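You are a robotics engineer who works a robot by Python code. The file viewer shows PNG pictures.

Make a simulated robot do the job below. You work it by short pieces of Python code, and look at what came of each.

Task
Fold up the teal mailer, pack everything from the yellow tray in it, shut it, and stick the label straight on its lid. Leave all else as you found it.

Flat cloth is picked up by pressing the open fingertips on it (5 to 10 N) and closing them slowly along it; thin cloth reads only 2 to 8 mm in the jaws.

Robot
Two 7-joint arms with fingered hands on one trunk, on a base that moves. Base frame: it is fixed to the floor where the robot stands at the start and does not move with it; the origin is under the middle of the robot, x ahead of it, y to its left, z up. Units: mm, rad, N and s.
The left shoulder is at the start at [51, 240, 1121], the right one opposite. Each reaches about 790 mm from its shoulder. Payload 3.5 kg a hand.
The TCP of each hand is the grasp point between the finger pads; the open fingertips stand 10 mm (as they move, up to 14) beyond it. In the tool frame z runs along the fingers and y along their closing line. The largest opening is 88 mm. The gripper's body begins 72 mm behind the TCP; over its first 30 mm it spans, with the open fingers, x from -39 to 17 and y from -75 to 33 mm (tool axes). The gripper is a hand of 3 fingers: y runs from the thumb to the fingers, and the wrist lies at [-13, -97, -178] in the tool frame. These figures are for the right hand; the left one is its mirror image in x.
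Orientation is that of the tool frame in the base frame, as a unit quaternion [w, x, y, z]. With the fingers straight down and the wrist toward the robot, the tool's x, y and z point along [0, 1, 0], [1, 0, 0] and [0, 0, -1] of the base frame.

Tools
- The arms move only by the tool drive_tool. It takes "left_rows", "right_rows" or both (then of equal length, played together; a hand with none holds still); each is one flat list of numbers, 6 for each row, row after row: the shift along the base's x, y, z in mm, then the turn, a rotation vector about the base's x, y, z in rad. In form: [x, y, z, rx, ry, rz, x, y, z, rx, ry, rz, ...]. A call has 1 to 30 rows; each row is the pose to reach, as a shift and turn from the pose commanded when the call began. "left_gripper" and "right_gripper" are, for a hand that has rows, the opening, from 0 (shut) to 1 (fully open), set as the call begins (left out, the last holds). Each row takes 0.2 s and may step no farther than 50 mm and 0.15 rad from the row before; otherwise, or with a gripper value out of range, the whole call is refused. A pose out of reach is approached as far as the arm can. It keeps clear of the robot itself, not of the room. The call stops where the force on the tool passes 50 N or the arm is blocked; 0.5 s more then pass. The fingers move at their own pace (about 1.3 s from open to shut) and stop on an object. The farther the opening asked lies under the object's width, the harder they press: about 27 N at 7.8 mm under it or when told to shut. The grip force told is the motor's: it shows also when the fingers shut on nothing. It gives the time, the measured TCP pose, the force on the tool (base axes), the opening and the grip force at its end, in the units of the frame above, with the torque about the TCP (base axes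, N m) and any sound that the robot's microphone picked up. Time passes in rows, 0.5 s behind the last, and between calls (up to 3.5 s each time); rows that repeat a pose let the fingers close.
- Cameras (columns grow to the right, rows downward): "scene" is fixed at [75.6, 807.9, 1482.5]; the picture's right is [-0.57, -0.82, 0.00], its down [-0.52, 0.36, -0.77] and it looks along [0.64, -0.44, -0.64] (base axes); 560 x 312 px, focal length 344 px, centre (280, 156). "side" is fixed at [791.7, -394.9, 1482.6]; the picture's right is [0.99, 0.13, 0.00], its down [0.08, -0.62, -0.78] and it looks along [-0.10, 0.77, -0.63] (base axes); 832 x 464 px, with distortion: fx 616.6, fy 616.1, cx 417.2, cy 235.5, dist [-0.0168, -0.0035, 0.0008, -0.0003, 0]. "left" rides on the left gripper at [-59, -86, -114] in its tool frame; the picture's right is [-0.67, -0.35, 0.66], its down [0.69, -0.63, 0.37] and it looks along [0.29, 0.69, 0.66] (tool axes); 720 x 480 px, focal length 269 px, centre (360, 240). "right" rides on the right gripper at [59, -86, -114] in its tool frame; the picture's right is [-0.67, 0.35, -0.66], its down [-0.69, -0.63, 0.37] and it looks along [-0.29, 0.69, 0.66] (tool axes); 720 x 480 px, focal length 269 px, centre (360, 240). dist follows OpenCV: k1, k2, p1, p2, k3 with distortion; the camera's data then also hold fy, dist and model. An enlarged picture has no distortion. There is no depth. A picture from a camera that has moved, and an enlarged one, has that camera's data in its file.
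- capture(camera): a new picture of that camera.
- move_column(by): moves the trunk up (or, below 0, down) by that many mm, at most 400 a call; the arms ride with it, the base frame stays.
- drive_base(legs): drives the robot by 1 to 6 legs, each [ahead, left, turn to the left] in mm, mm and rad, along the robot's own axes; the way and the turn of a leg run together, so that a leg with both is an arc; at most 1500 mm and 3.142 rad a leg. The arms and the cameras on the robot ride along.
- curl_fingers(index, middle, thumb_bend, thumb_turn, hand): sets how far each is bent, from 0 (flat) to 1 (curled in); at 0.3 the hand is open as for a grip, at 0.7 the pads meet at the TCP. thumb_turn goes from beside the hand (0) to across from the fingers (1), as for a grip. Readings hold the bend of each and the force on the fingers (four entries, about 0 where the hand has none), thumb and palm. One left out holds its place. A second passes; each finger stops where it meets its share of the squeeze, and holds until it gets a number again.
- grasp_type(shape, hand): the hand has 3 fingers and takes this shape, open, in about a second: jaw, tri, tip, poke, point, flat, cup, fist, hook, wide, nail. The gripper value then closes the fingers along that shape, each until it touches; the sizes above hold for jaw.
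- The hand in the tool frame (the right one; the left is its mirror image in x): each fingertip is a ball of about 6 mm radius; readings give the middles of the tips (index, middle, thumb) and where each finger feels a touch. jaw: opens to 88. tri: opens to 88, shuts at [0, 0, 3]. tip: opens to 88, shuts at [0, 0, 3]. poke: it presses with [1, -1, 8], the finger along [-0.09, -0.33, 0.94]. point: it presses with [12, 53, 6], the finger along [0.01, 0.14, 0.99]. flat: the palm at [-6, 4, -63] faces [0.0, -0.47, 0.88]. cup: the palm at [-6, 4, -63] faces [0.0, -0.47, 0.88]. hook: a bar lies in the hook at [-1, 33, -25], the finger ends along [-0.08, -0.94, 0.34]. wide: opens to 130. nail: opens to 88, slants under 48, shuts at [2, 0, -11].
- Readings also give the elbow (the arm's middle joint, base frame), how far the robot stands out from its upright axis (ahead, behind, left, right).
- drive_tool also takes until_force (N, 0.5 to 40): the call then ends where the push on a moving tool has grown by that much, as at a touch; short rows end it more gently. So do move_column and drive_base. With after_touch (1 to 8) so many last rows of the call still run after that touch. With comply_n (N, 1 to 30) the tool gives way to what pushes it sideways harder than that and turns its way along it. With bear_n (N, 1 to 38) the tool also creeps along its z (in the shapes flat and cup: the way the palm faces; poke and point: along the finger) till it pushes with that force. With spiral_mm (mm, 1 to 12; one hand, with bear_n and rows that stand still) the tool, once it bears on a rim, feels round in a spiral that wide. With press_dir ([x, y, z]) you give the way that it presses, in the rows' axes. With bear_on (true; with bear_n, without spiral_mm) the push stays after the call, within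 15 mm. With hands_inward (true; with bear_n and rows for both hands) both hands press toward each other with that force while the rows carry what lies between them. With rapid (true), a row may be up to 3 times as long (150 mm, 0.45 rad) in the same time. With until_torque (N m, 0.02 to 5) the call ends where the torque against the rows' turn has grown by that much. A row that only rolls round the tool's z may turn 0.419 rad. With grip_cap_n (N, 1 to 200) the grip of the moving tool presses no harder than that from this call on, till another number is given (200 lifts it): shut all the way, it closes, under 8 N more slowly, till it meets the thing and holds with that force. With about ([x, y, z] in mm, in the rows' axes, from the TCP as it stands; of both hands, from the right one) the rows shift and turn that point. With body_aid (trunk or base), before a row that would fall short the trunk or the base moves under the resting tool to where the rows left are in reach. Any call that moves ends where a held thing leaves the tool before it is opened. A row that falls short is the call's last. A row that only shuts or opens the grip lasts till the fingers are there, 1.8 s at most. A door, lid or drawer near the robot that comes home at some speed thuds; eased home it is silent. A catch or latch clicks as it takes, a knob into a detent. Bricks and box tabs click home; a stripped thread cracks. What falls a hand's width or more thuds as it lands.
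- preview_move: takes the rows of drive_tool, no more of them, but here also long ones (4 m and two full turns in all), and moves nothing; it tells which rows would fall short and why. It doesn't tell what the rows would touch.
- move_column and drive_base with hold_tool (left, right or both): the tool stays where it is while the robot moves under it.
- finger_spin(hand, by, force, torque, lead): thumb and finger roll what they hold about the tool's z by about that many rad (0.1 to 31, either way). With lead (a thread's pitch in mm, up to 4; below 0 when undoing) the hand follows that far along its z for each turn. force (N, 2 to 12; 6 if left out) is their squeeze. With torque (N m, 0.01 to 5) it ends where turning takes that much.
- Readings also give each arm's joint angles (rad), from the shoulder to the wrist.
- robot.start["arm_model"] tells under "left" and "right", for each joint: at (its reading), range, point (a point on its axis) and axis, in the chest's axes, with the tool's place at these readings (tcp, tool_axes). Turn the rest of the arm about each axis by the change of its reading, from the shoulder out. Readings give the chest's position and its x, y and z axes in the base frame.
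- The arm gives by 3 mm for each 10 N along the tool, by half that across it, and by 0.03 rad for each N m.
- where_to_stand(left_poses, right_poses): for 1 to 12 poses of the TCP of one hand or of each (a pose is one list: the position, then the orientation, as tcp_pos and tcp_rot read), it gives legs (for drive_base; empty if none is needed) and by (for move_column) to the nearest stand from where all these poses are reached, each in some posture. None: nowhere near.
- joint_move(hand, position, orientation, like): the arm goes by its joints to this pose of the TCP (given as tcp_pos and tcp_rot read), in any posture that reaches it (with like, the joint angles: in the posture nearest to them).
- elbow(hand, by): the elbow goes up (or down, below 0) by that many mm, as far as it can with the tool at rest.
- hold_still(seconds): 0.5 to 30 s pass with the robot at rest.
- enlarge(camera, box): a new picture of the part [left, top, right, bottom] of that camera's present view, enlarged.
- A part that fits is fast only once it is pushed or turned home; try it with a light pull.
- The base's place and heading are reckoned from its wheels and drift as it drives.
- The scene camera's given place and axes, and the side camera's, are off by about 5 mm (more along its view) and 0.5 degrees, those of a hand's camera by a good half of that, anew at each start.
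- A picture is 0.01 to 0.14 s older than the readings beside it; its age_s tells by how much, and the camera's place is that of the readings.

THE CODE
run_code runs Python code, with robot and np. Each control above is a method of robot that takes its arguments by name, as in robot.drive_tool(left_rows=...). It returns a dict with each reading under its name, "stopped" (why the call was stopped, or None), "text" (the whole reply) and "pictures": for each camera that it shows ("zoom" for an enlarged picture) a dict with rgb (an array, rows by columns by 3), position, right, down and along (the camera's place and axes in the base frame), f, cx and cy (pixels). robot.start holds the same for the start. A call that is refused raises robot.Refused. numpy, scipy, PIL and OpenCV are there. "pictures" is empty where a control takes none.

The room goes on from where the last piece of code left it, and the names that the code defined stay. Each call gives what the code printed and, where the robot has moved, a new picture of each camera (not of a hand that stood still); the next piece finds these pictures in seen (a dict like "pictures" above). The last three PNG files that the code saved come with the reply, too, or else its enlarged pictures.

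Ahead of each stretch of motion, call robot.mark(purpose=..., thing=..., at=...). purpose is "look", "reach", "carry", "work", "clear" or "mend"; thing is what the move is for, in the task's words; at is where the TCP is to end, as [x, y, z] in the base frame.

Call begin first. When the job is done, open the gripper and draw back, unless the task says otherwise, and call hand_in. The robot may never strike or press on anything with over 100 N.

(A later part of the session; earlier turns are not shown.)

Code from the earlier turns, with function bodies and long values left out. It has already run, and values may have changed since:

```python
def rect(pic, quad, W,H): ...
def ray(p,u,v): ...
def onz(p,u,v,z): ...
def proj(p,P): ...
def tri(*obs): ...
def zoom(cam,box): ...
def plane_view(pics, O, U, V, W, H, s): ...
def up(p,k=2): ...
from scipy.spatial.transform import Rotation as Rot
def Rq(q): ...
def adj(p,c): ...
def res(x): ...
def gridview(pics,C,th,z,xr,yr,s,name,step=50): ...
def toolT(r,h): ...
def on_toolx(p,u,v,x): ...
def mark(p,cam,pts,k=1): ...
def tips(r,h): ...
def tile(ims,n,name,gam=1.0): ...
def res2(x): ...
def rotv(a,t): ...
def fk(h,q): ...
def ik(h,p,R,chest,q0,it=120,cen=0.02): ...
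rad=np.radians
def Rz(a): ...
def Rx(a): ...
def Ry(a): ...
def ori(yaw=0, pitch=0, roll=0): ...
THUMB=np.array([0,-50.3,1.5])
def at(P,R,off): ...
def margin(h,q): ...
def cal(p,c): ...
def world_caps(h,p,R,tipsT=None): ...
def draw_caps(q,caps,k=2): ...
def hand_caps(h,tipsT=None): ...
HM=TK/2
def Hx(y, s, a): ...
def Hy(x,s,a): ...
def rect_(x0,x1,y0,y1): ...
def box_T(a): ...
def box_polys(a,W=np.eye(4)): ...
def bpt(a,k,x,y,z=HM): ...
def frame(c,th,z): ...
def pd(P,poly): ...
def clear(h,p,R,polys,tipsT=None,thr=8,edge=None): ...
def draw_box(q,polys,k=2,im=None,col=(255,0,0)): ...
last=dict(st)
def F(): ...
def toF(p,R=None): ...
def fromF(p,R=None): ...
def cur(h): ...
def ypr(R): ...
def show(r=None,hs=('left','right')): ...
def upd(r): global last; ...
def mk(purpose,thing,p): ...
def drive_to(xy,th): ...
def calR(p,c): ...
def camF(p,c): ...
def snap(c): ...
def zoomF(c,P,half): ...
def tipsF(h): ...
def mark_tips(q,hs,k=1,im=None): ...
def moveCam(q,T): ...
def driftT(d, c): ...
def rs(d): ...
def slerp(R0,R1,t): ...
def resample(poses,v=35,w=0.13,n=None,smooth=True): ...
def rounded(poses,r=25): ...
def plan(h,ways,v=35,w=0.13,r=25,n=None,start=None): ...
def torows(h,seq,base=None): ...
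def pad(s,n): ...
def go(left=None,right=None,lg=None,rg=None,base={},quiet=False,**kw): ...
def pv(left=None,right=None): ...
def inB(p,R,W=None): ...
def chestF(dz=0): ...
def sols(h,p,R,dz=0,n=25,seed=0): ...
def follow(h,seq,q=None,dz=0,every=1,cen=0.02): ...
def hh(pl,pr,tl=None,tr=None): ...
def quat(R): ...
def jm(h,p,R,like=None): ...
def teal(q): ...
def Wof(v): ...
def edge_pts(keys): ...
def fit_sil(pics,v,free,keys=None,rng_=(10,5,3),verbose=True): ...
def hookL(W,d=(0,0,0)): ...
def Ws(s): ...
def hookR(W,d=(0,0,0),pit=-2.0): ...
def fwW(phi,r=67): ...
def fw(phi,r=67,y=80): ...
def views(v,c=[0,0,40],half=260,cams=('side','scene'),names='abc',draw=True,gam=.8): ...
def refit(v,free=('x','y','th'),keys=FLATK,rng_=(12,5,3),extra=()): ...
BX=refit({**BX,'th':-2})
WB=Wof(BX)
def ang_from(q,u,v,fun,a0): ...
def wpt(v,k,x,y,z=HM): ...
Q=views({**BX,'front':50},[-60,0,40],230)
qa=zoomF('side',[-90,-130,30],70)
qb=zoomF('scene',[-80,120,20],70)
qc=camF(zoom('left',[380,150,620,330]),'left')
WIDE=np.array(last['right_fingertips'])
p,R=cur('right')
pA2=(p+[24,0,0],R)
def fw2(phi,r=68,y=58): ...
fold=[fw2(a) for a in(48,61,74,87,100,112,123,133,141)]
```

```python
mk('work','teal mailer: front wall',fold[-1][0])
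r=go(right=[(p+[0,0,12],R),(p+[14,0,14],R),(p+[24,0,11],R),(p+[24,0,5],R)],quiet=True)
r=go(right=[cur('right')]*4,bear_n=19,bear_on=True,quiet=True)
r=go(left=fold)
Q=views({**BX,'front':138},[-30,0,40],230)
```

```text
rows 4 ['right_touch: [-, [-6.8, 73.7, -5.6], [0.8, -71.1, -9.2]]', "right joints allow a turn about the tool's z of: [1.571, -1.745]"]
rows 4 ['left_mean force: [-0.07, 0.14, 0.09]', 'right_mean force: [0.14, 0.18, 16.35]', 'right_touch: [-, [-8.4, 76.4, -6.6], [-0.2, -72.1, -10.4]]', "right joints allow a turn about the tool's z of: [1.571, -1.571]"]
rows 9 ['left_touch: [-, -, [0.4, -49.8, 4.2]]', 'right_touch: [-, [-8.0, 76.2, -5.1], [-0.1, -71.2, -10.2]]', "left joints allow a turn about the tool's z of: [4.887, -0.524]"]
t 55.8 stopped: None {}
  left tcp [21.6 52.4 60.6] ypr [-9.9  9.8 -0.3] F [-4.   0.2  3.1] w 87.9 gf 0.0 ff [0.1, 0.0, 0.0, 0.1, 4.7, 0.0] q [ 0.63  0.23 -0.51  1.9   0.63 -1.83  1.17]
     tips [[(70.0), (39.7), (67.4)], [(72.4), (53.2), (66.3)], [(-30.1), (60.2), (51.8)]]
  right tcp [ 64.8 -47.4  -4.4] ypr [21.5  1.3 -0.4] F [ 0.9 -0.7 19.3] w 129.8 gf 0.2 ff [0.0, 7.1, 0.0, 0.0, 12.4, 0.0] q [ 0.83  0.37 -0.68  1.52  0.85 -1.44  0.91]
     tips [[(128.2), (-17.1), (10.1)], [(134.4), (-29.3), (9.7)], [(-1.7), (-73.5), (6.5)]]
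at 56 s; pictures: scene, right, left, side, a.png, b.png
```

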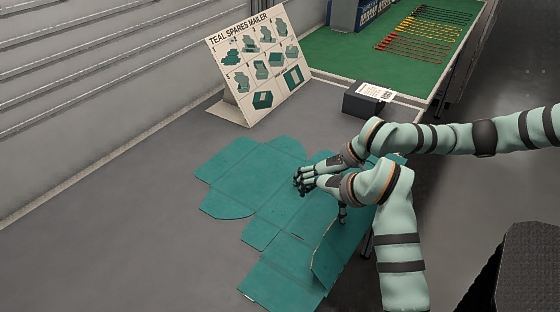

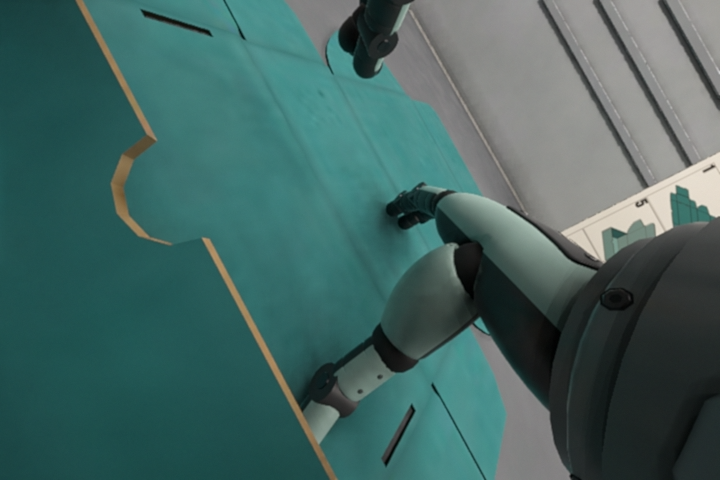

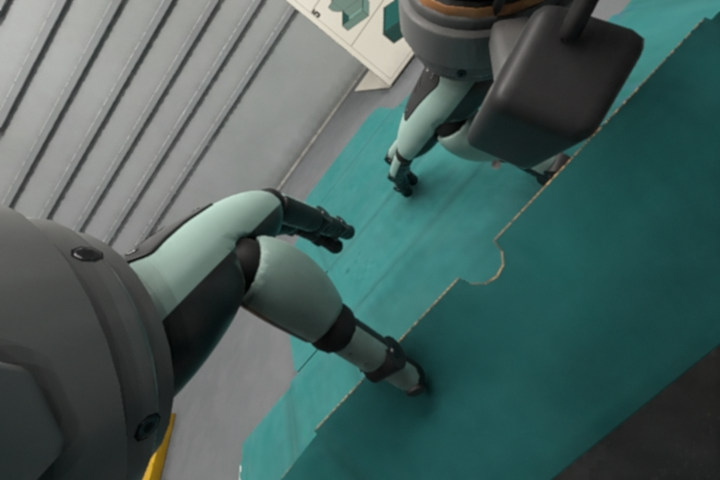

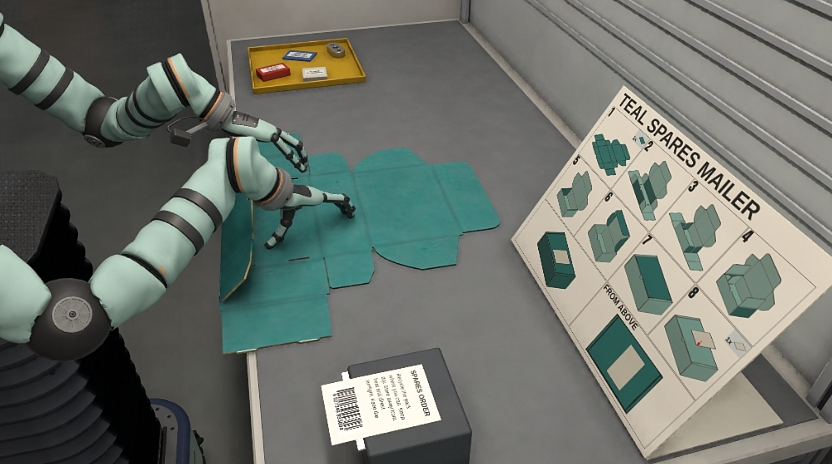

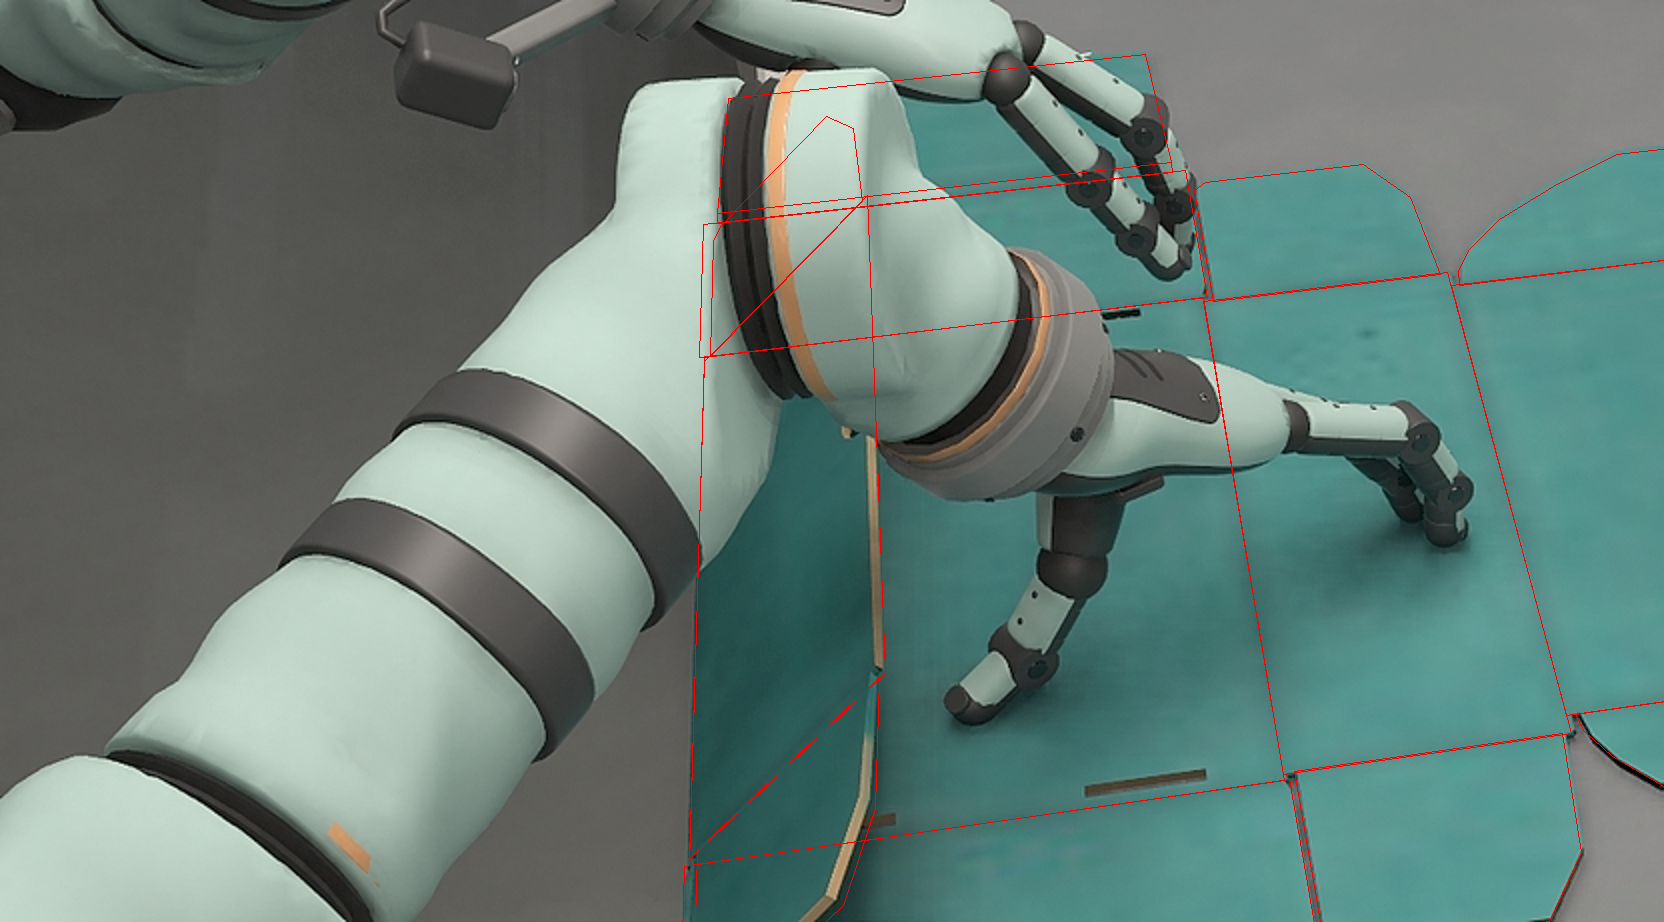

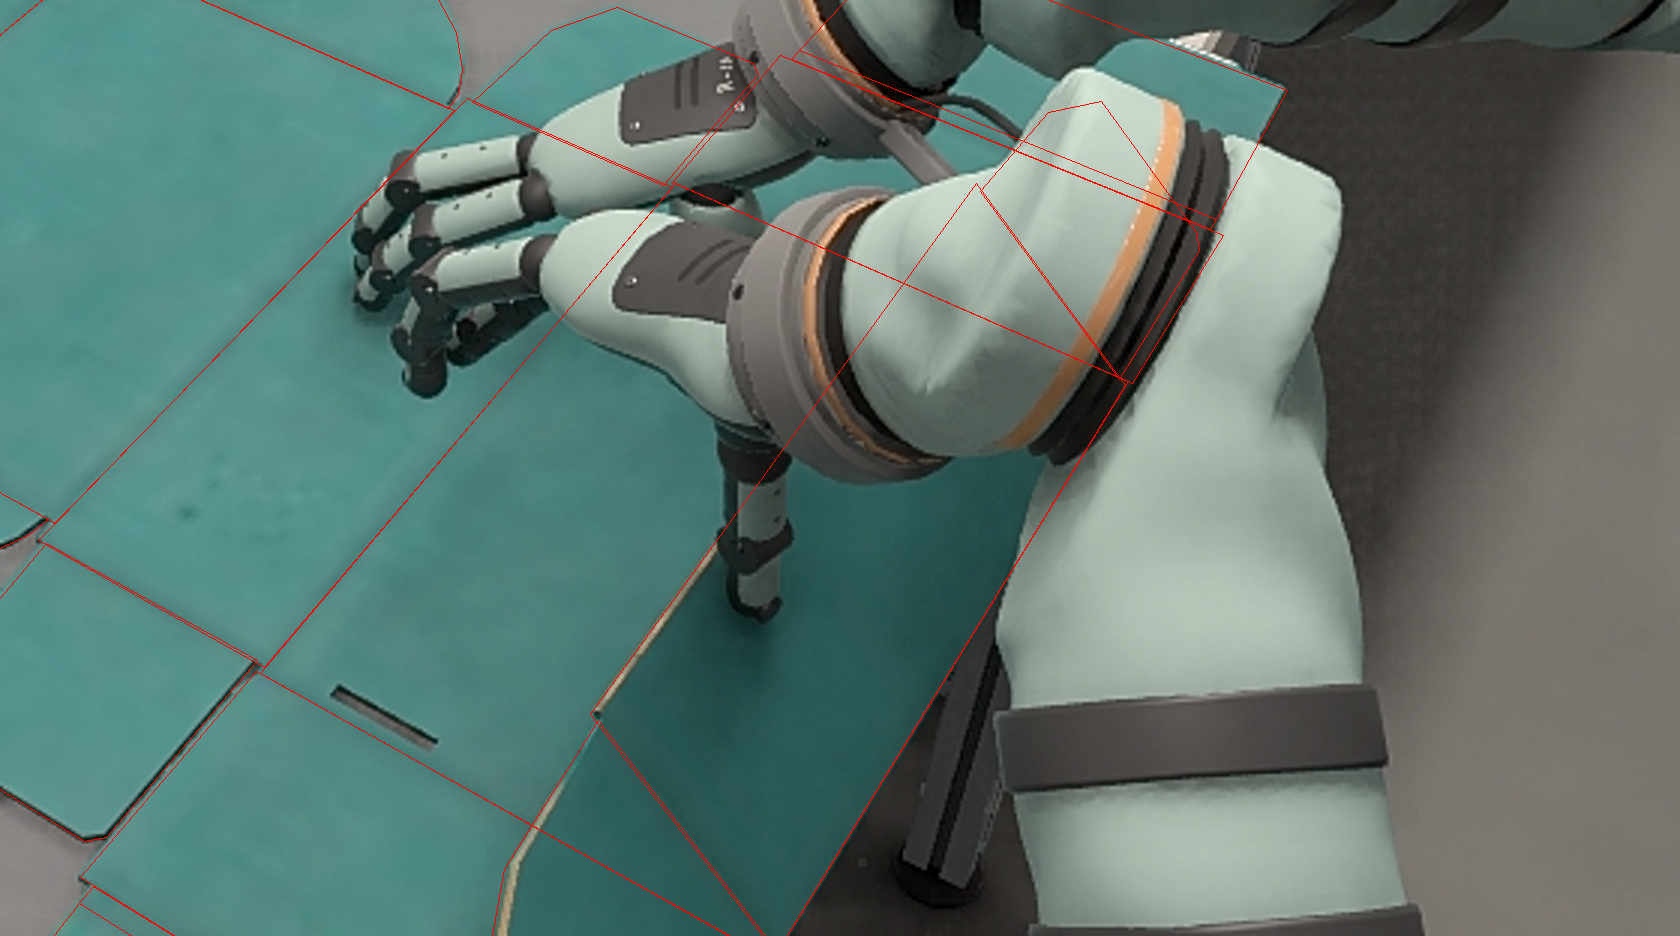

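```python
r=upd(robot.capture(camera='left'));show(r)
BX=refit(BX);WB=Wof(BX)
print(ang_from(Q[1],597/3,712/3,lambda a:wpt({**BX,'front':a},'front',-155,118),130),ang_from(Q[0],879/2,668/2,lambda a:wpt({**BX,'front':a},'front',-155,-118),130))
WIDE=np.array(last['right_fingertips'])
for a in(148,155,160):
    s=fw2(a);P=box_polys({'front':a},WB);print(a,clear('left',*s,P,edge=-50,thr=6),hh(s,cur('right'),None,WIDE),clear('right',*cur('right'),{'f':P['front'],'e':P['eFR']},WIDE,thr=20))
```

```text
t None stopped: None {}
  left tcp [21.6 52.4 60.6] ypr [-9.9  9.8 -0.3] F [-4.   0.2  3.1] w 87.9 gf 0.0 ff [0.1, 0.0, 0.0, 0.1, 4.7, 0.0] q [ 0.63  0.23 -0.51  1.9   0.63 -1.83  1.17]
     tips [[(70.0), (39.7), (67.4)], [(72.4), (53.2), (66.3)], [(-30.1), (60.2), (51.8)]]
  right tcp [ 64.8 -47.4  -4.4] ypr [21.5  1.3 -0.4] F [ 0.9 -0.7 19.3] w 129.8 gf 0.2 ff [0.0, 7.1, 0.0, 0.0, 12.4, 0.0] q [ 0.83  0.37 -0.68  1.52  0.85 -1.44  0.91]
     tips [[(128.2), (-17.1), (10.1)], [(134.4), (-29.3), (9.7)], [(-1.7), (-73.5), (6.5)]]
{'x': 1.79, 'y': 1.38, 'th': -2.05} med 0.4 {'back': 1, 'lid': 9, 'tuck': 104, 'eBL': 39, 'eBR': 35, 'dustL': 63, 'dustR': 63, 'inL': 19, 'inR': 30, 'outL': 11, 'outR': 14}
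(np.float64(136.25), np.float64(0.3)) (np.float64(136.25), np.float64(0.5))
148 {'front:ttip': -1.3} (21, 'cam', 'cam') {'f:thumb': 10.2, 'f:ttip': 14.7}
155 {'front:ttip': -1.3} (15, 'cam', 'cam') {'f:thumb': 2.5, 'f:ttip': 5.2}
160 {'front:ttip': -1.3} (11, 'cam', 'cam') {'f:thumb': -2.5, 'f:ttip': -1.4}
at 56 s; pictures: 131_zoom.png, 132_zoom.png
```

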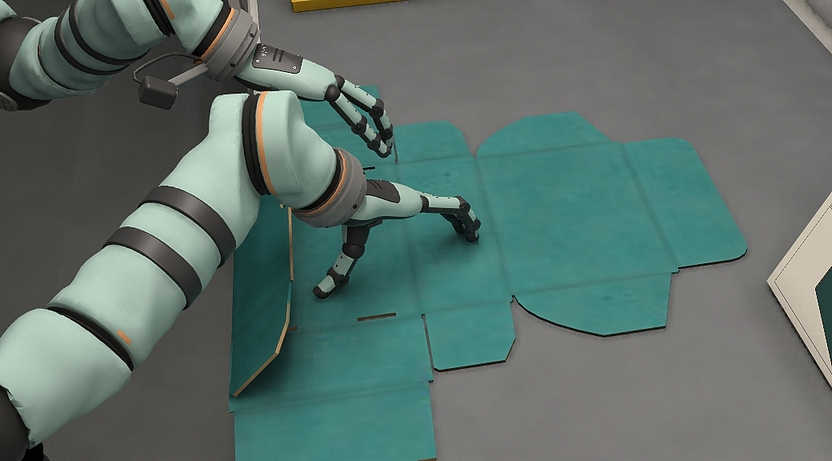

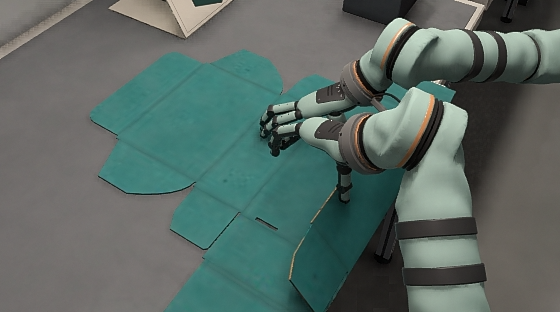

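```python
def fw3(phi,r=67,y=62): return inB(*at(bpt({'front':phi},'front',-77-r,y,HM-7.2),ori(np.interp(phi,[60,140],[-20,-13]),np.interp(phi,[40,90,150],[39,28,8])),THUMB))
print(hh(fw3(152),cur('right'),None,WIDE))
r=go(left=[fw3(147),fw3(152)])
q=zoomF('scene',[-30,60,40],150)
r=go(left=[fw3(a) for a in(138,122,106,92,80,70)])
q2=zoomF('scene',[-30,60,40],150)
tile([draw_box(q,box_polys({**BX,'front':147},WB),2),draw_box(q2,box_polys({**BX,'front':84},WB),2)],1,'a.png')
```

```text
(25, 'cam', 'cam')
rows 2 ['left_touch: [-, -, [-1.8, -54.2, 2.2]]', 'right_touch: [-, [-7.7, 74.9, -6.4], [-0.5, -71.1, -10.0]]', "left joints allow a turn about the tool's z of: [4.189, -0.524]"]
t 56.7 stopped: None {}
  left tcp [29.2 49.  52.2] ypr [-14.9   7.2  -0.2] F [-7.  -1.2 14.7] w 87.9 gf 0.1 ff [0.0, 0.0, 0.0, 0.1, 15.9, 0.1] q [ 0.67  0.26 -0.5   1.84  0.72 -1.77  1.08]
     tips [[(76.5), (31.9), (56.7)], [(80.0), (45.1), (55.6)], [(-26.0), (60.6), (46.3)]]
  right tcp [ 64.5 -47.4  -4.4] ypr [21.6  1.3 -0.3] F [ 3.4  1.1 17.9] w 129.8 gf 0.2 ff [0.0, 6.2, 0.0, 0.0, 12.2, 0.0] q [ 0.83  0.37 -0.68  1.51  0.85 -1.44  0.91]
     tips [[(127.9), (-17.0), (10.1)], [(134.0), (-29.2), (9.6)], [(-2.0), (-73.6), (6.6)]]
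rows 6 ['right_touch: [-, [-8.4, 74.0, -5.0], [0.2, -71.3, -8.1]]', "left joints allow a turn about the tool's z of: [6.283, -0.873]"]
t 58.6 stopped: None {}
  left tcp [-61.   54.4  84.4] ypr [-21.   33.5   0.6] F [ 0.4  0.3 -0.6] w 86.2 gf 0.1 ff [0.0, 0.0, 0.0, 0.0, 0.0, 0.0] q [ 0.33  0.47 -0.7   2.33  0.16 -1.33  1.08]
     tips [[(-22.6), (34.7), (110.6)], [(-17.3), (47.4), (109.8)], [(-100.0), (69.8), (55.1)]]
  right tcp [ 63.9 -47.2  -3.9] ypr [21.6  1.7 -0.4] F [-1.1 -1.2 17.6] w 129.6 gf 0.0 ff [0.0, 7.4, 0.0, 0.0, 9.9, 0.1] q [ 0.82  0.38 -0.68  1.52  0.85 -1.43  0.91]
     tips [[(127.2), (-16.9), (11.1)], [(132.0), (-30.3), (8.9)], [(-2.6), (-73.5), (6.6)]]
at 59 s; pictures: scene, left, side, a.png
```

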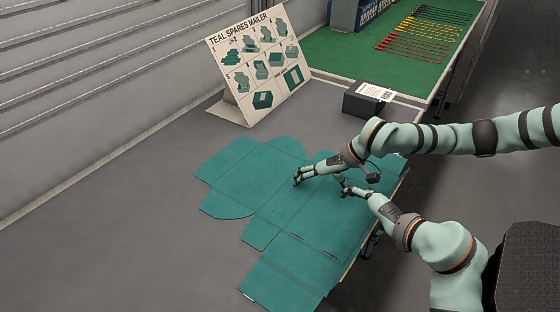

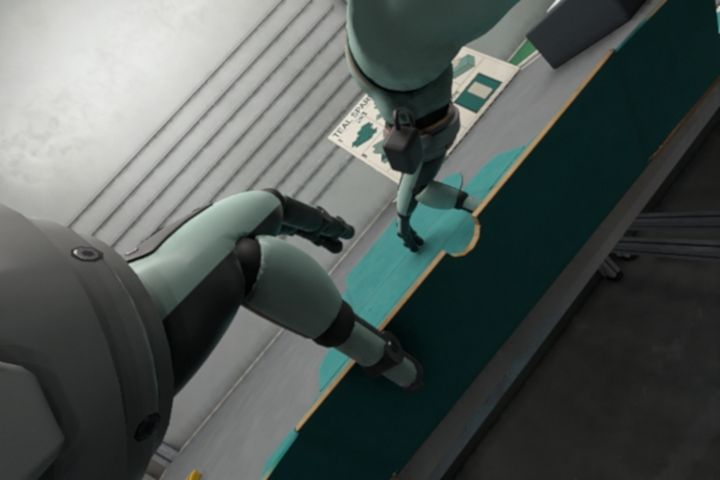

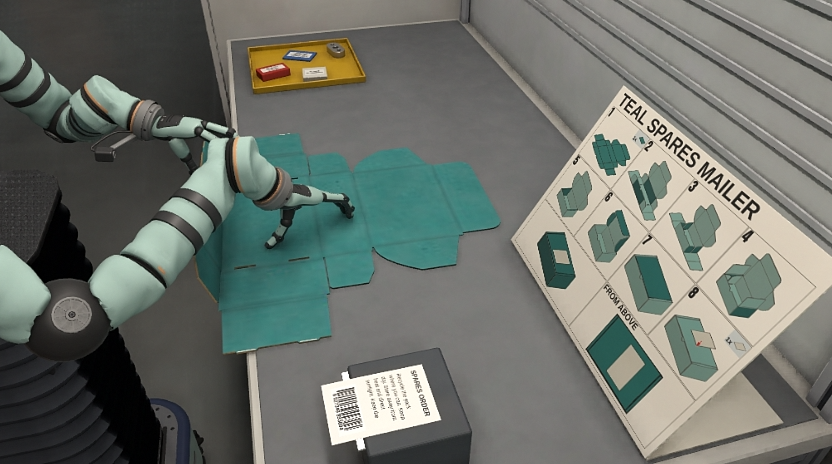

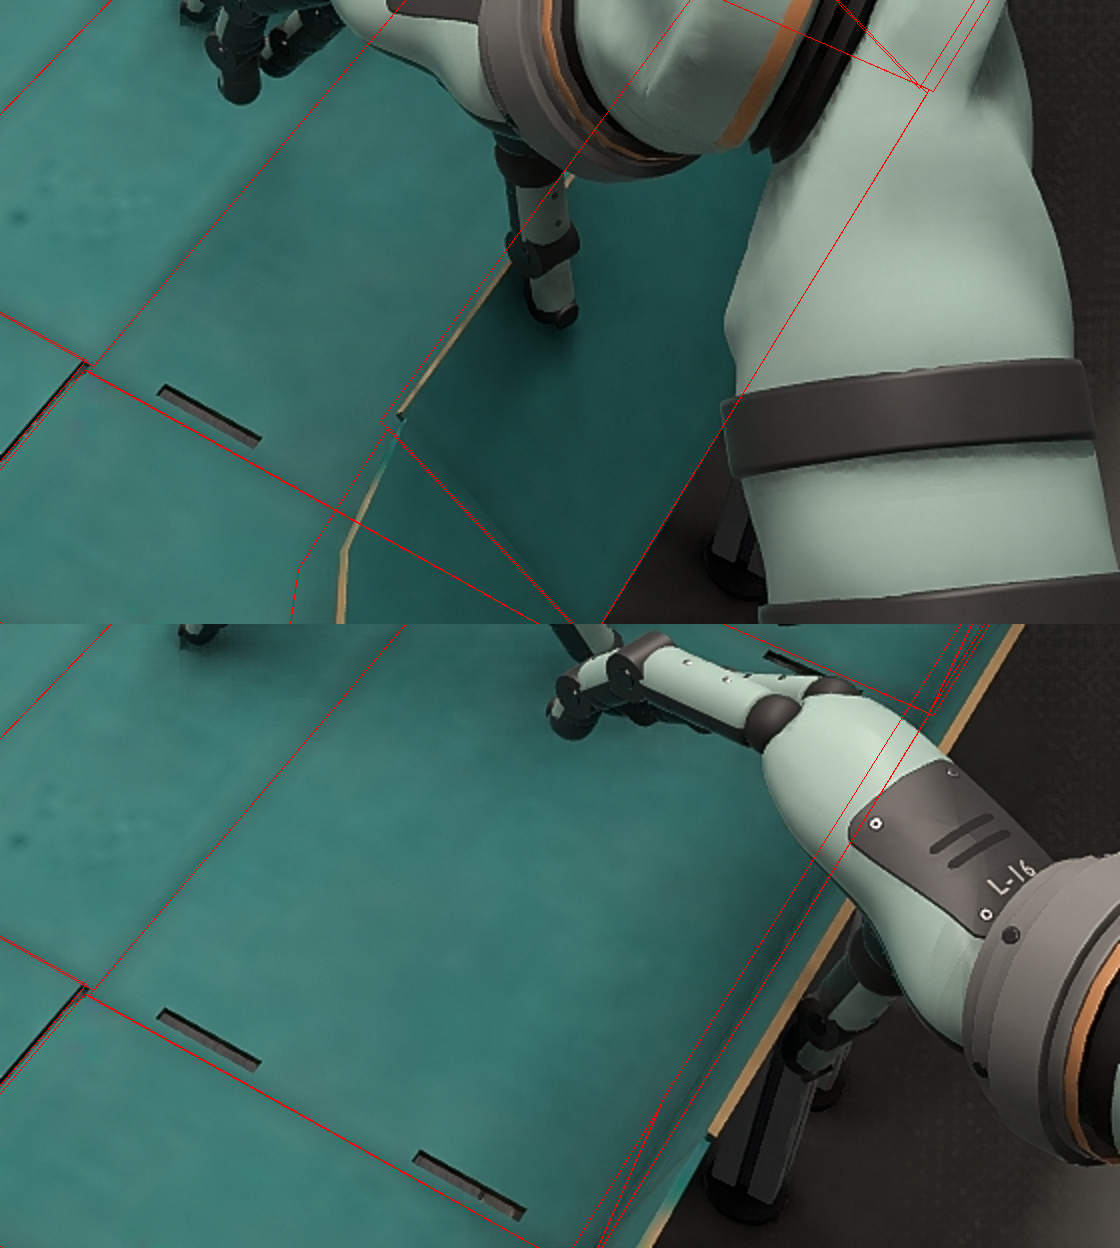

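```python
print(ang_from(q,402/2,412/2,lambda a:wpt({**BX,'front':a},'front',-155,118),130),ang_from(q2,712/2,(1135-624)/2,lambda a:wpt({**BX,'front':a},'front',-155,118),80))
qa=zoomF('side',[-90,-140,30],70);qb=zoomF('scene',[-80,140,20],90)
tile([draw_box(qa,box_polys({**BX,'front':74},WB),1),draw_box(qb,box_polys({**BX,'front':74},WB),1)],2,'a.png',.7)
```

```text
(np.float64(140.0), np.float64(0.9)) (np.float64(74.0), np.float64(0.4))
at 59 s; pictures: a.png
```

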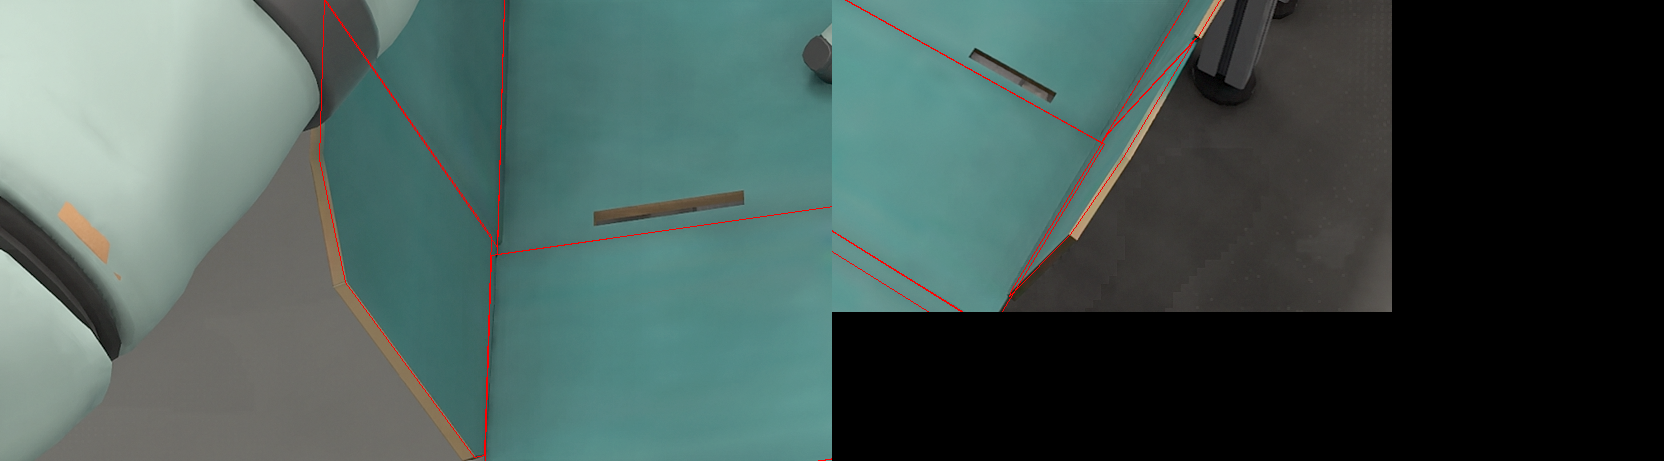

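```python
BX['front']=74
from scipy.optimize import minimize
_capc={}
def cap_pts(h,tipsT=None,n=5):
    key=(h,None if tipsT is None else np.round(tipsT,1).tobytes(),n)
    if key not in _capc:
        c=hand_caps(h,tipsT);t=np.linspace(0,1,n)[:,None]
        _capc[key]=(np.vstack([a+(b-a)*t for _,a,b,r in c]),np.repeat([k[3] for k in c],n),np.repeat([k[0] for k in c],n))
    return _capc[key]
def dists(h,p,R,polys,tipsT=None,edge=-50):
    P0,rr,nm=cap_pts(h,tipsT);P=P0@R.T+p
    D={k:pd(P,poly)-rr-HM for k,poly in polys.items()}
    D['table']=np.where(P[:,2]>0,np.hypot(np.maximum(edge-P[:,0],0),P[:,2]),np.maximum(edge-P[:,0],P[:,2]))-rr
    return D,P,rr,nm
SH={'left':np.array([-437,247,329.]),'right':np.array([-430,-233,329.])}
def wrist(h,p,R): return p+R@[12.6 if h=='left' else -12.6,-97,-178]
def rockW(t,W=None,px=-48):
    T=np.eye(4);T[:3,:3]=Ry(-rad(t));c=np.array([px,0,0]);T[:3,3]=c-T[:3,:3]@c;return T@(WB if W is None else W)
pB=inB([-22,-36,-4],ori(46,1.4))
print([ (pB[0]+pB[1]@t).round() for t in WIDE])
for b in(115,122,128):
    P=box_polys({**BX,'back':b},WB);print(b,clear('right',*pB,{k:P[k] for k in('front','eFR','back','lid','tuck','dustR')},WIDE,thr=8))
def hook_pose(a,W,x):
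    "x: rotvec(3) from handshake, r, Y ; fingertips on the outer face"
    RH=np.array([[0,0,-1.],[1,0,0],[0,-1,0]]).T
    R=Rot.from_rotvec(x[:3]).as_matrix()@RH;M=W@box_T(a)['lid'];nrm=M[:3,2]
    T=np.array([[-5.2,49.2,2.4],[9.4,50.1,2.8]])@R.T;off=T[np.argmax(T@nrm)]
    return (M@[77+x[3]*50,x[4]*50,HM-7.4,1])[:3]-off,R
def opt_hook(a,W,x0,other=None,prev=None):
    P=box_polys(a,W);P={k:P[k] for k in('back','lid','dustL','eBL','outL','inL','eFL','front')}
    if other is not None: Po=cap_pts('right',WIDE);Pw=Po[0]@other[1].T+other[0]
    def cost(x):
        p,R=hook_pose(a,W,x);D,Pp,rr,nm=dists('left',p,R,P);tip=np.isin(nm,['tip0','tip1']);mid=np.isin(nm,['mid0','mid1']);c=0
        for k,d in D.items():
            need=np.where(tip,-.3 if k in('lid','back','dustL') else 1.5,np.where(mid,1.5,6));c+=(np.maximum(need-d,0)**2).sum()
        if other is not None: c+=(np.maximum(15-(np.linalg.norm(Pp[:,None]-Pw[None],axis=2)-rr[:,None]-Po[1][None]),0)**2).sum()*.2
        w=wrist('left',p,R);c+=max(np.linalg.norm(w-SH['left'])-560,0)**2*.3+max(285-np.linalg.norm(w-SH['left']),0)**2*.3
        c+=max(x[4]*50-108,0)**2*.05+(x[3]*50-98)**2*.01+(x[4]*50-105)**2*.003
        if prev is not None: c+=((x[:3]-prev[:3])**2).sum()*25
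        return c
    s=minimize(cost,x0,method='Powell',options=dict(xtol=1e-2,ftol=1e-3));return s.x,s.fun
x90,f=opt_hook({**BX,'back':90},WB,np.array([.35,0,0.,2,2.15]),pB,np.array([.35,0,-.2]));XS={90:x90};print(90,x90.round(2),f)
for ang in((105,117,127),(70,50,30,15)):
    xp=x90
    for b in ang:
        xp,f=opt_hook({**BX,'back':b},WB,xp,pB,xp);XS[b]=xp;print(b,xp.round(2),round(f,1))
ae={**BX,'back':-27};xe,f=opt_hook(ae,rockW(20),XS[15],None,XS[15]);print('entry',xe.round(2),f,box_polys(ae,rockW(20))['tuck'][3])
for b in sorted(XS):
    s=hook_pose({**BX,'back':b},WB,XS[b]);print(b,s[0].round(),'axis',(s[1]@[0,.6,.8]).round(2),'palm',(s[1]@[0,-.8,.6]).round(2),clear('left',*s,box_polys({**BX,'back':b},WB),edge=-50,thr=4))
```

```text
[array([26., 18., 11.]), array([36.,  9., 10.]), array([-73., -83.,   7.])]
115 {'front:ttip': -2.0, 'front:thumb': 2.9}
122 {'dustR:wrist': -7.1, 'lid:wrist': -7.0, 'tuck:wrist': -6.1, 'front:ttip': -2.0, 'front:thumb': 2.9, 'back:prox1': 4.5, 'back:mid1': 5.1}
128 {'lid:wrist': -30.4, 'dustR:wrist': -30.1, 'tuck:wrist': -28.9, 'lid:flange': -7.9, 'dustR:flange': -3.6, 'back:prox1': -2.4, 'front:ttip': -2.0, 'back:mid1': -1.8, 'lid:prox1': 0.9, 'front:thumb': 2.9, 'lid:mid1': 5.4, 'lid:palm': 7.1}
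90 [ 0.32  0.05 -0.47  1.94  2.16] 1.994790224626335
105 [ 0.3   0.06 -0.47  1.96  2.16] 0.1
117 [ 0.3   0.06 -0.47  1.96  2.12] 0.0
127 [ 0.25  0.02 -0.46  1.96  2.16] 0.2
70 [ 0.12  0.32 -0.48  1.8   2.19] 4.3
50 [ 0.12  0.51 -0.35  1.61  2.35] 10.2
30 [ 0.2   0.46 -0.25  1.61  2.45] 17.4
15 [ 0.55  0.8  -0.11  1.63  2.62] 42.3
entry [ 0.38  0.7  -0.23  1.62  2.53] 24.491374164583505 [366.3228 -96.9131   6.8699]
15 [127. 126.  48.] axis [ 0.18 -0.62 -0.77] palm [-0.74 -0.6   0.31] {'dustL:mid0': -0.2, 'dustL:tip0': 0.3, 'table:tip1': 0.4, 'table:mid1': 1.1, 'eBL:tip0': 2.2, 'eBL:mid1': 3.6, 'eBL:mid0': 3.8}
30 [112. 132.  53.] axis [ 0.29 -0.88 -0.38] palm [-0.86 -0.41  0.29] {'dustL:mid0': 0.2, 'dustL:tip0': 0.4, 'eBL:tip0': 1.6, 'back:tip0': 1.8, 'eBL:mid0': 2.8}
50 [ 99. 132.  78.] axis [ 0.21 -0.92 -0.32] palm [-0.86 -0.33  0.38] {'dustL:tip0': 0.1, 'back:tip0': 0.3, 'dustL:mid0': 1.0, 'eBL:tip0': 1.3, 'eBL:tip1': 3.0, 'back:tip1': 3.2, 'lid:tip0': 3.3}
70 [ 79. 131.  95.] axis [ 0.13 -0.96 -0.23] palm [-0.95 -0.19  0.24] {'lid:tip0': -0.0, 'dustL:tip0': 0.0, 'back:tip1': 0.9, 'lid:tip1': 1.2, 'dustL:tip1': 2.2, 'eBL:tip1': 2.8, 'dustL:mid0': 3.0}
90 [ 47. 132. 100.] axis [ 0.17 -0.94 -0.3 ] palm [-0.99 -0.15 -0.07] {'lid:tip0': -0.0, 'dustL:tip0': 0.2, 'dustL:tip1': 0.2, 'lid:tip1': 0.4, 'back:tip1': 1.9, 'dustL:mid0': 3.5}
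105 [ 21. 129. 114.] axis [ 0.17 -0.94 -0.29] palm [-0.99 -0.16 -0.06] {'lid:tip1': -0.5, 'dustL:tip1': -0.2, 'lid:tip0': 2.9}
117 [  1. 127. 108.] axis [ 0.17 -0.94 -0.29] palm [-0.99 -0.16 -0.06] {'lid:tip1': -0.5, 'dustL:tip1': 0.7}
127 [-14. 131.  98.] axis [ 0.18 -0.96 -0.23] palm [-0.98 -0.17 -0.08] {'lid:tip1': -0.4, 'dustL:tip1': -0.2}
at 59 s; pictures: none, as the robot has not moved
```

```python
pB=inB([-19,-36,-1],ori(46,1.4))
pe,Re=hook_pose(ae,rockW(20),xe)
preL=(pe+[0,75,22],Re)
print(preL[0],ypr(Re),clear('left',*preL,box_polys(ae,rockW(20)),edge=-50,thr=15),clear('left',*preL,box_polys(BX,WB),edge=-50,thr=15))
pl,Rl=cur('left');p,R=cur('right')
wl=[(pl+[-5,10,55],slerp(Rl,Re,.08)),(np.array([20,190,150.]),slerp(Rl,Re,.55)),(preL[0]+[-10,5,35],slerp(Rl,Re,.93)),preL]
seqL=plan('left',wl,v=40,w=.135,r=40)
n=len(seqL)
seqR=[(p+[0,0,4],R)]+plan('right',[(p+[0,0,22],R),(pB[0]+[10,0,22],slerp(R,pB[1],.9)),(pB[0]+[2,0,8],pB[1]),pB],n=n-1,r=12,start=(p+[0,0,4],R))
pv(left=seqL,right=seqR);q=follow('left',seqL,every=3)
P=box_polys(BX,WB)
for a,b in zip(seqL,seqR): print(clear('left',*a,P,edge=-50,thr=10),clear('right',*b,{'f':P['front'],'e':P['eFR']},WIDE,thr=6),hh(a,b,None,WIDE))
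fold=[hook_pose({**BX,'back':b},WB,XS[b]) for b in sorted(XS)]
follow('left',[(pe,Re)]+fold,q);pv(left=seqL[1::2]+[preL,(pe,Re)]+fold)
```

```text
[115.3102 205.5647  80.5003] [ 54.3 -68.1 -44.6] {'eBL:tip1': 11.1} {}
preview 14 every row is in reach
left fingertips at the last pose, as now bent (base frame): [[505.0, 625.0, 909.0], [496.0, 627.0, 899.0], [429.0, 606.0, 973.0]]
right fingertips at the last pose, as now bent (base frame): [[457.0, 410.0, 864.0], [470.0, 405.0, 862.0], [406.0, 279.0, 861.0]]
   0 [ 0.35  0.41 -0.56  2.4   0.42 -1.53  1.07] m 0.11 err 0 elb [-343.  338.   56.]
   3 [ 0.49  0.61 -0.3   2.3   1.02 -1.61  1.32] m 0.22 err 0 elb [-302.  392.  104.]
   6 [ 0.6   0.92 -0.29  2.    1.47 -1.36  1.35] m 0.51 err 0 elb [-288.  456.  177.]
   9 [ 0.73  0.9  -0.34  1.58  1.85 -1.39  1.26] m 0.93 err 0 elb [-259.  444.  194.]
   12 [ 0.88  0.62 -0.12  1.02  1.98 -1.75  1.28] m 0.89 err 0 elb [-209.  371.  179.]
   13 [ 0.96  0.5   0.02  0.75  1.9  -1.84  1.22] m 0.71 err 0 elb [-190.  339.  184.]
{} {} (53, 'tip0', 'cam')
{} {} (74, 'tip0', 'cam')
{} {} (101, 'tip0', 'cam')
{} {} (126, 'ttip', 'cam')
{} {} (146, 'ttip', 'cam')
{} {} (166, 'tip0', 'prox0')
{} {} (175, 'tip0', 'prox0')
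{} {} (182, 'tip0', 'prox0')
{} {} (188, 'tip0', 'prox0')
{} {} (191, 'tip0', 'mid0')
{} {} (195, 'tip0', 'mid0')
{} {} (200, 'ttip', 'prox0')
{} {} (206, 'ttip', 'prox0')
{} {'f:ttip': 1.7} (202, 'ttip', 'mid0')
   0 [ 0.93  0.37 -0.    0.83  1.75 -1.71  1.24] m 0.77 err 0 elb [-193.  302.  161.]
   1 [ 0.99  0.39 -0.15  0.84  1.61 -1.68  1.42] m 0.79 err 0 elb [-182.  299.  176.]
   2 [ 0.84  0.29  0.19  0.82  1.81 -1.62  0.9 ] m 0.69 err 0 elb [-211.  293.  134.]
   3 [ 0.86  0.28  0.26  0.82  1.9  -1.81  1.05] m 0.68 err 0 elb [-207.  290.  138.]
   4 [ 0.87  0.26  0.32  0.82  2.02 -1.95  0.93] m 0.66 err 0 elb [-206.  286.  139.]
   5 [ 0.71  0.31  0.17  1.18  2.04 -1.84  0.78] m 0.71 err 0 elb [-241.  308.  109.]
   6 [ 0.62  0.37  0.08  1.36  2.1  -1.76  0.86] m 0.76 err 0 elb [-264.  329.   97.]
   7 [ 0.55  0.4   0.04  1.45  2.11 -1.71  0.86] m 0.75 err 0 elb [-282.  340.   88.]
   8 [ 0.48  0.38  0.06  1.49  2.14 -1.68  0.78] m 0.72 err 0 elb [-303.  338.   75.]
preview 17 every row is in reach
left fingertips at the last pose, as now bent (base frame): [[425.0, 492.0, 957.0], [424.0, 495.0, 943.0], [324.0, 501.0, 960.0]]
at 59 s; pictures: scene, side
```

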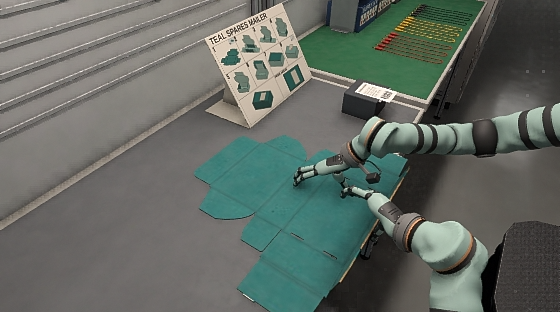

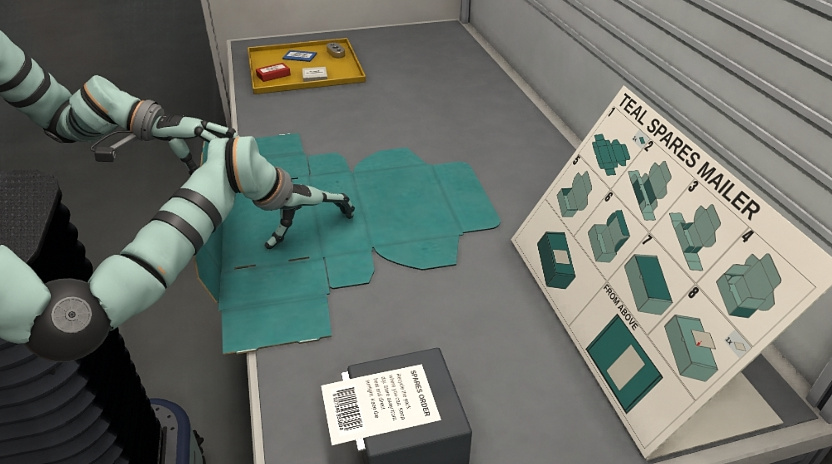

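```python
import re,ast
CMDR={'left':None,'right':None}
def cmd(h):
    "commanded pose of a hand (work frame), from a preview of a still row"
    t=robot.preview_move(**{h+'_rows':[0,0,0,0,0,0]})['text']
    T=np.array(ast.literal_eval(re.search(h+r' fingertips[^:]*: (\[\[.*\]\])',t).group(1)));T=np.array([toF(a) for a in T])
    p,R=cur(h);R=CMDR[h] if CMDR[h] is not None else R
    return T.mean(0)-R@np.mean(last[h+'_fingertips'],0),R
def go(left=None,right=None,lg=None,rg=None,quiet=False,rel=False,**kw):
    n=max(len(s) for s in(left,right) if s);a={};S={'left':left,'right':right}
    for h,s in S.items():
        if not s: continue
        b=cur(h) if rel else cmd(h);s=pad(s,n);a[h+'_rows']=torows(h,s,b)
    if lg is not None:a['left_gripper']=lg
    if rg is not None:a['right_gripper']=rg
    r=upd(robot.drive_tool(**a,**kw))
    for h,s in S.items():
        if s: CMDR[h]=None if (r['stopped'] or rel or 'comply_n' in kw) else s[-1][1]
    extra=[l for l in r['text'].split('\n') if not any(l.startswith(k) for k in('left_','right_','time_s','trunk','robot x','stands','chest','left joints','right joints')) or 'touch' in l or 'mean' in l]
    print('rows',n,extra)
    if not quiet: show(r)
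    return r
def pv(left=None,right=None):
    n=max(len(s) for s in(left,right) if s);a={}
    if left: a['left_rows']=torows('left',pad(left,n),cmd('left'))
    if right: a['right_rows']=torows('right',pad(right,n),cmd('right'))
    print('preview',n,[l for l in robot.preview_move(**a)['text'].split('\n') if 'fingertips' not in l])
print(cmd('right')[0],cur('right')[0],cmd('left')[0],cur('left')[0])
mk('reach','teal mailer: back wall',preL[0])
r=go(left=seqL,right=seqR)
```

```text
[ 63.8175 -48.2035 -12.9706] [ 63.9294 -47.2433  -3.9279] [-60.6642  53.066   83.3192] [-61.0338  54.3951  84.3721]
rows 14 []
t 62.8 stopped: None {}
  left tcp [115.8 203.9  81.3] ypr [ 54.7 -68.5 -44.4] F [ 0.1 -0.6 -0.2] w 83.2 gf 0.0 ff [0.0, 0.0, 0.1, 0.1, 0.1, 0.1] q [ 0.92  0.52 -0.02  0.84  1.93 -1.82  1.27]
     tips [[(155.1), (196.6), (50.4)], [(146.6), (201.4), (40.7)], [(77.3), (206.7), (114.8)]]
  right tcp [-18.3 -34.5  -0.3] ypr [43.9  1.   0.3] F [ 0.4  0.5 -0.3] w 129.8 gf 0.2 ff [0.0, 0.0, 0.0, 0.0, 0.0, 0.1] q [ 0.72  0.49 -0.72  1.81  1.07 -1.44  0.65]
     tips [[(29.0), (17.5), (13.9)], [(38.8), (8.7), (12.2)], [(-69.8), (-84.0), (11.0)]]
at 63 s; pictures: scene, right, left, side
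```

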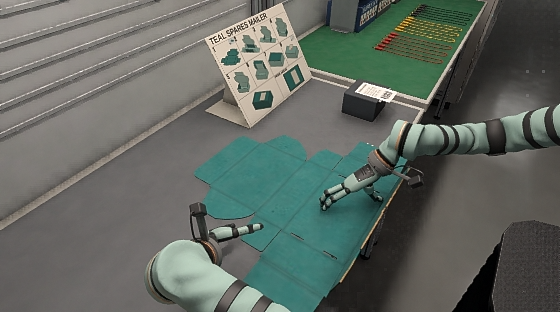

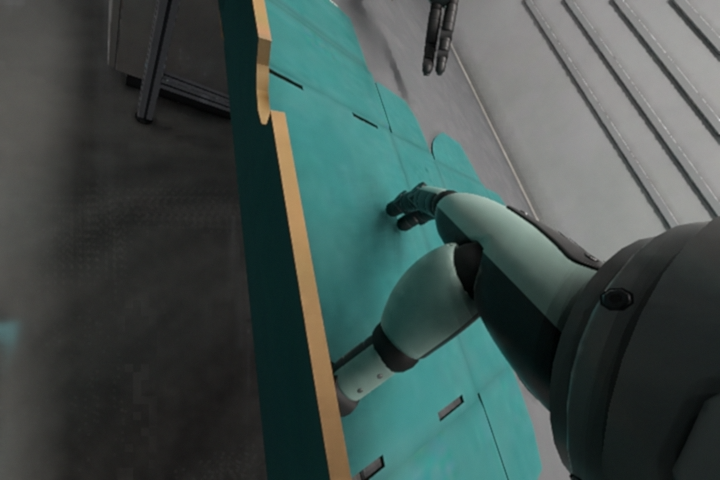

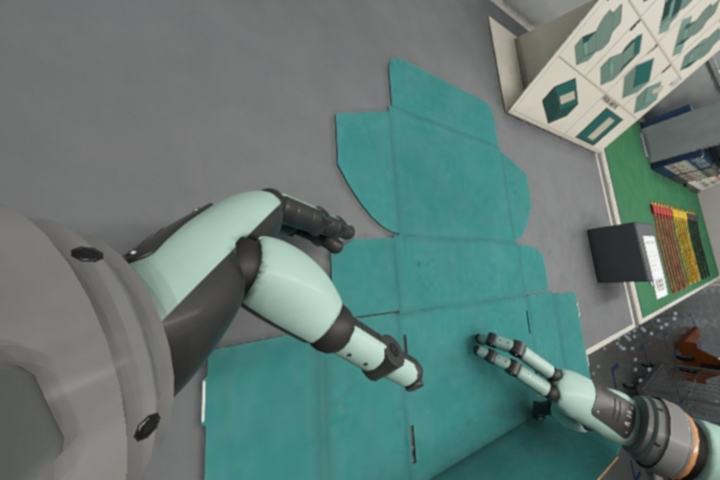

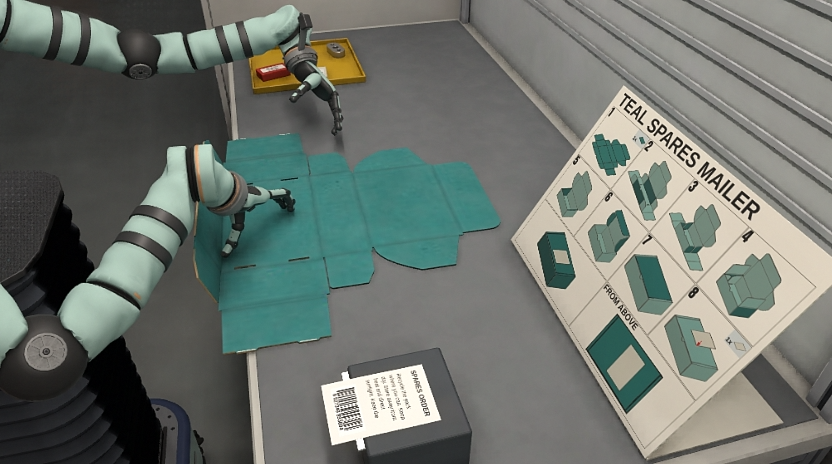

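```python
def rock_rows(t0,t1,n,lead=0,px=-48,pc=None):
    p,R=cur('right');pc=p if pc is None else pc;c=np.array([px,0,0]);out=[(p,R)]*lead
    for t in np.linspace(t0,t1,n+1)[1:]:
        M=Ry(-rad(t-t0));out.append((p+(M@(pc-c)+c-pc),M@R))
    return out
p,R=cur('right')
seq=rock_rows(0,20,6,3,pc=np.r_[p[:2],-3.5])
mk('work','teal mailer: back wall',seq[-1][0])
r=go(right=seq+[seq[-1]],rel=True,bear_n=14,bear_on=True)
qs=zoomF('side',[110,0,20],330);qc=zoomF('scene',[110,0,20],330);ql=snap('left')
W=rockW(20);P=box_polys({**BX,'back':-27},W)
draw_box(qs,P).save('a.png');draw_box(ql,P).save('b.png')
```

```text
rows 10 ['right_touch: [-, [-6.2, 74.5, -6.1], [-0.3, -71.1, -9.9]]']
t 65.1 stopped: None {}
  left tcp [114.8 205.1  81.2] ypr [ 54.6 -68.3 -44.6] F [-0.7 -0.  -0.1] w 83.2 gf 0.0 ff [0.1, 0.0, 0.1, 0.0, 0.1, 0.0] q [ 0.93  0.52 -0.02  0.82  1.93 -1.82  1.26]
     tips [[(154.2), (197.8), (50.4)], [(145.8), (202.6), (40.7)], [(76.2), (207.9), (114.6)]]
  right tcp [-18.9 -32.3   6. ] ypr [ 42.5  14.3 -13.7] F [-1.8  1.4 17.5] w 129.7 gf 0.0 ff [0.0, 2.4, 0.1, 0.0, 15.5, 0.0] q [ 0.57  0.48 -0.75  1.96  0.61 -1.25  0.59]
     tips [[(21.1), (20.3), (34.0)], [(31.8), (11.2), (35.9)], [(-70.5), (-82.3), (0.7)]]
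at 65 s; pictures: scene, right, side, a.png, b.png
```

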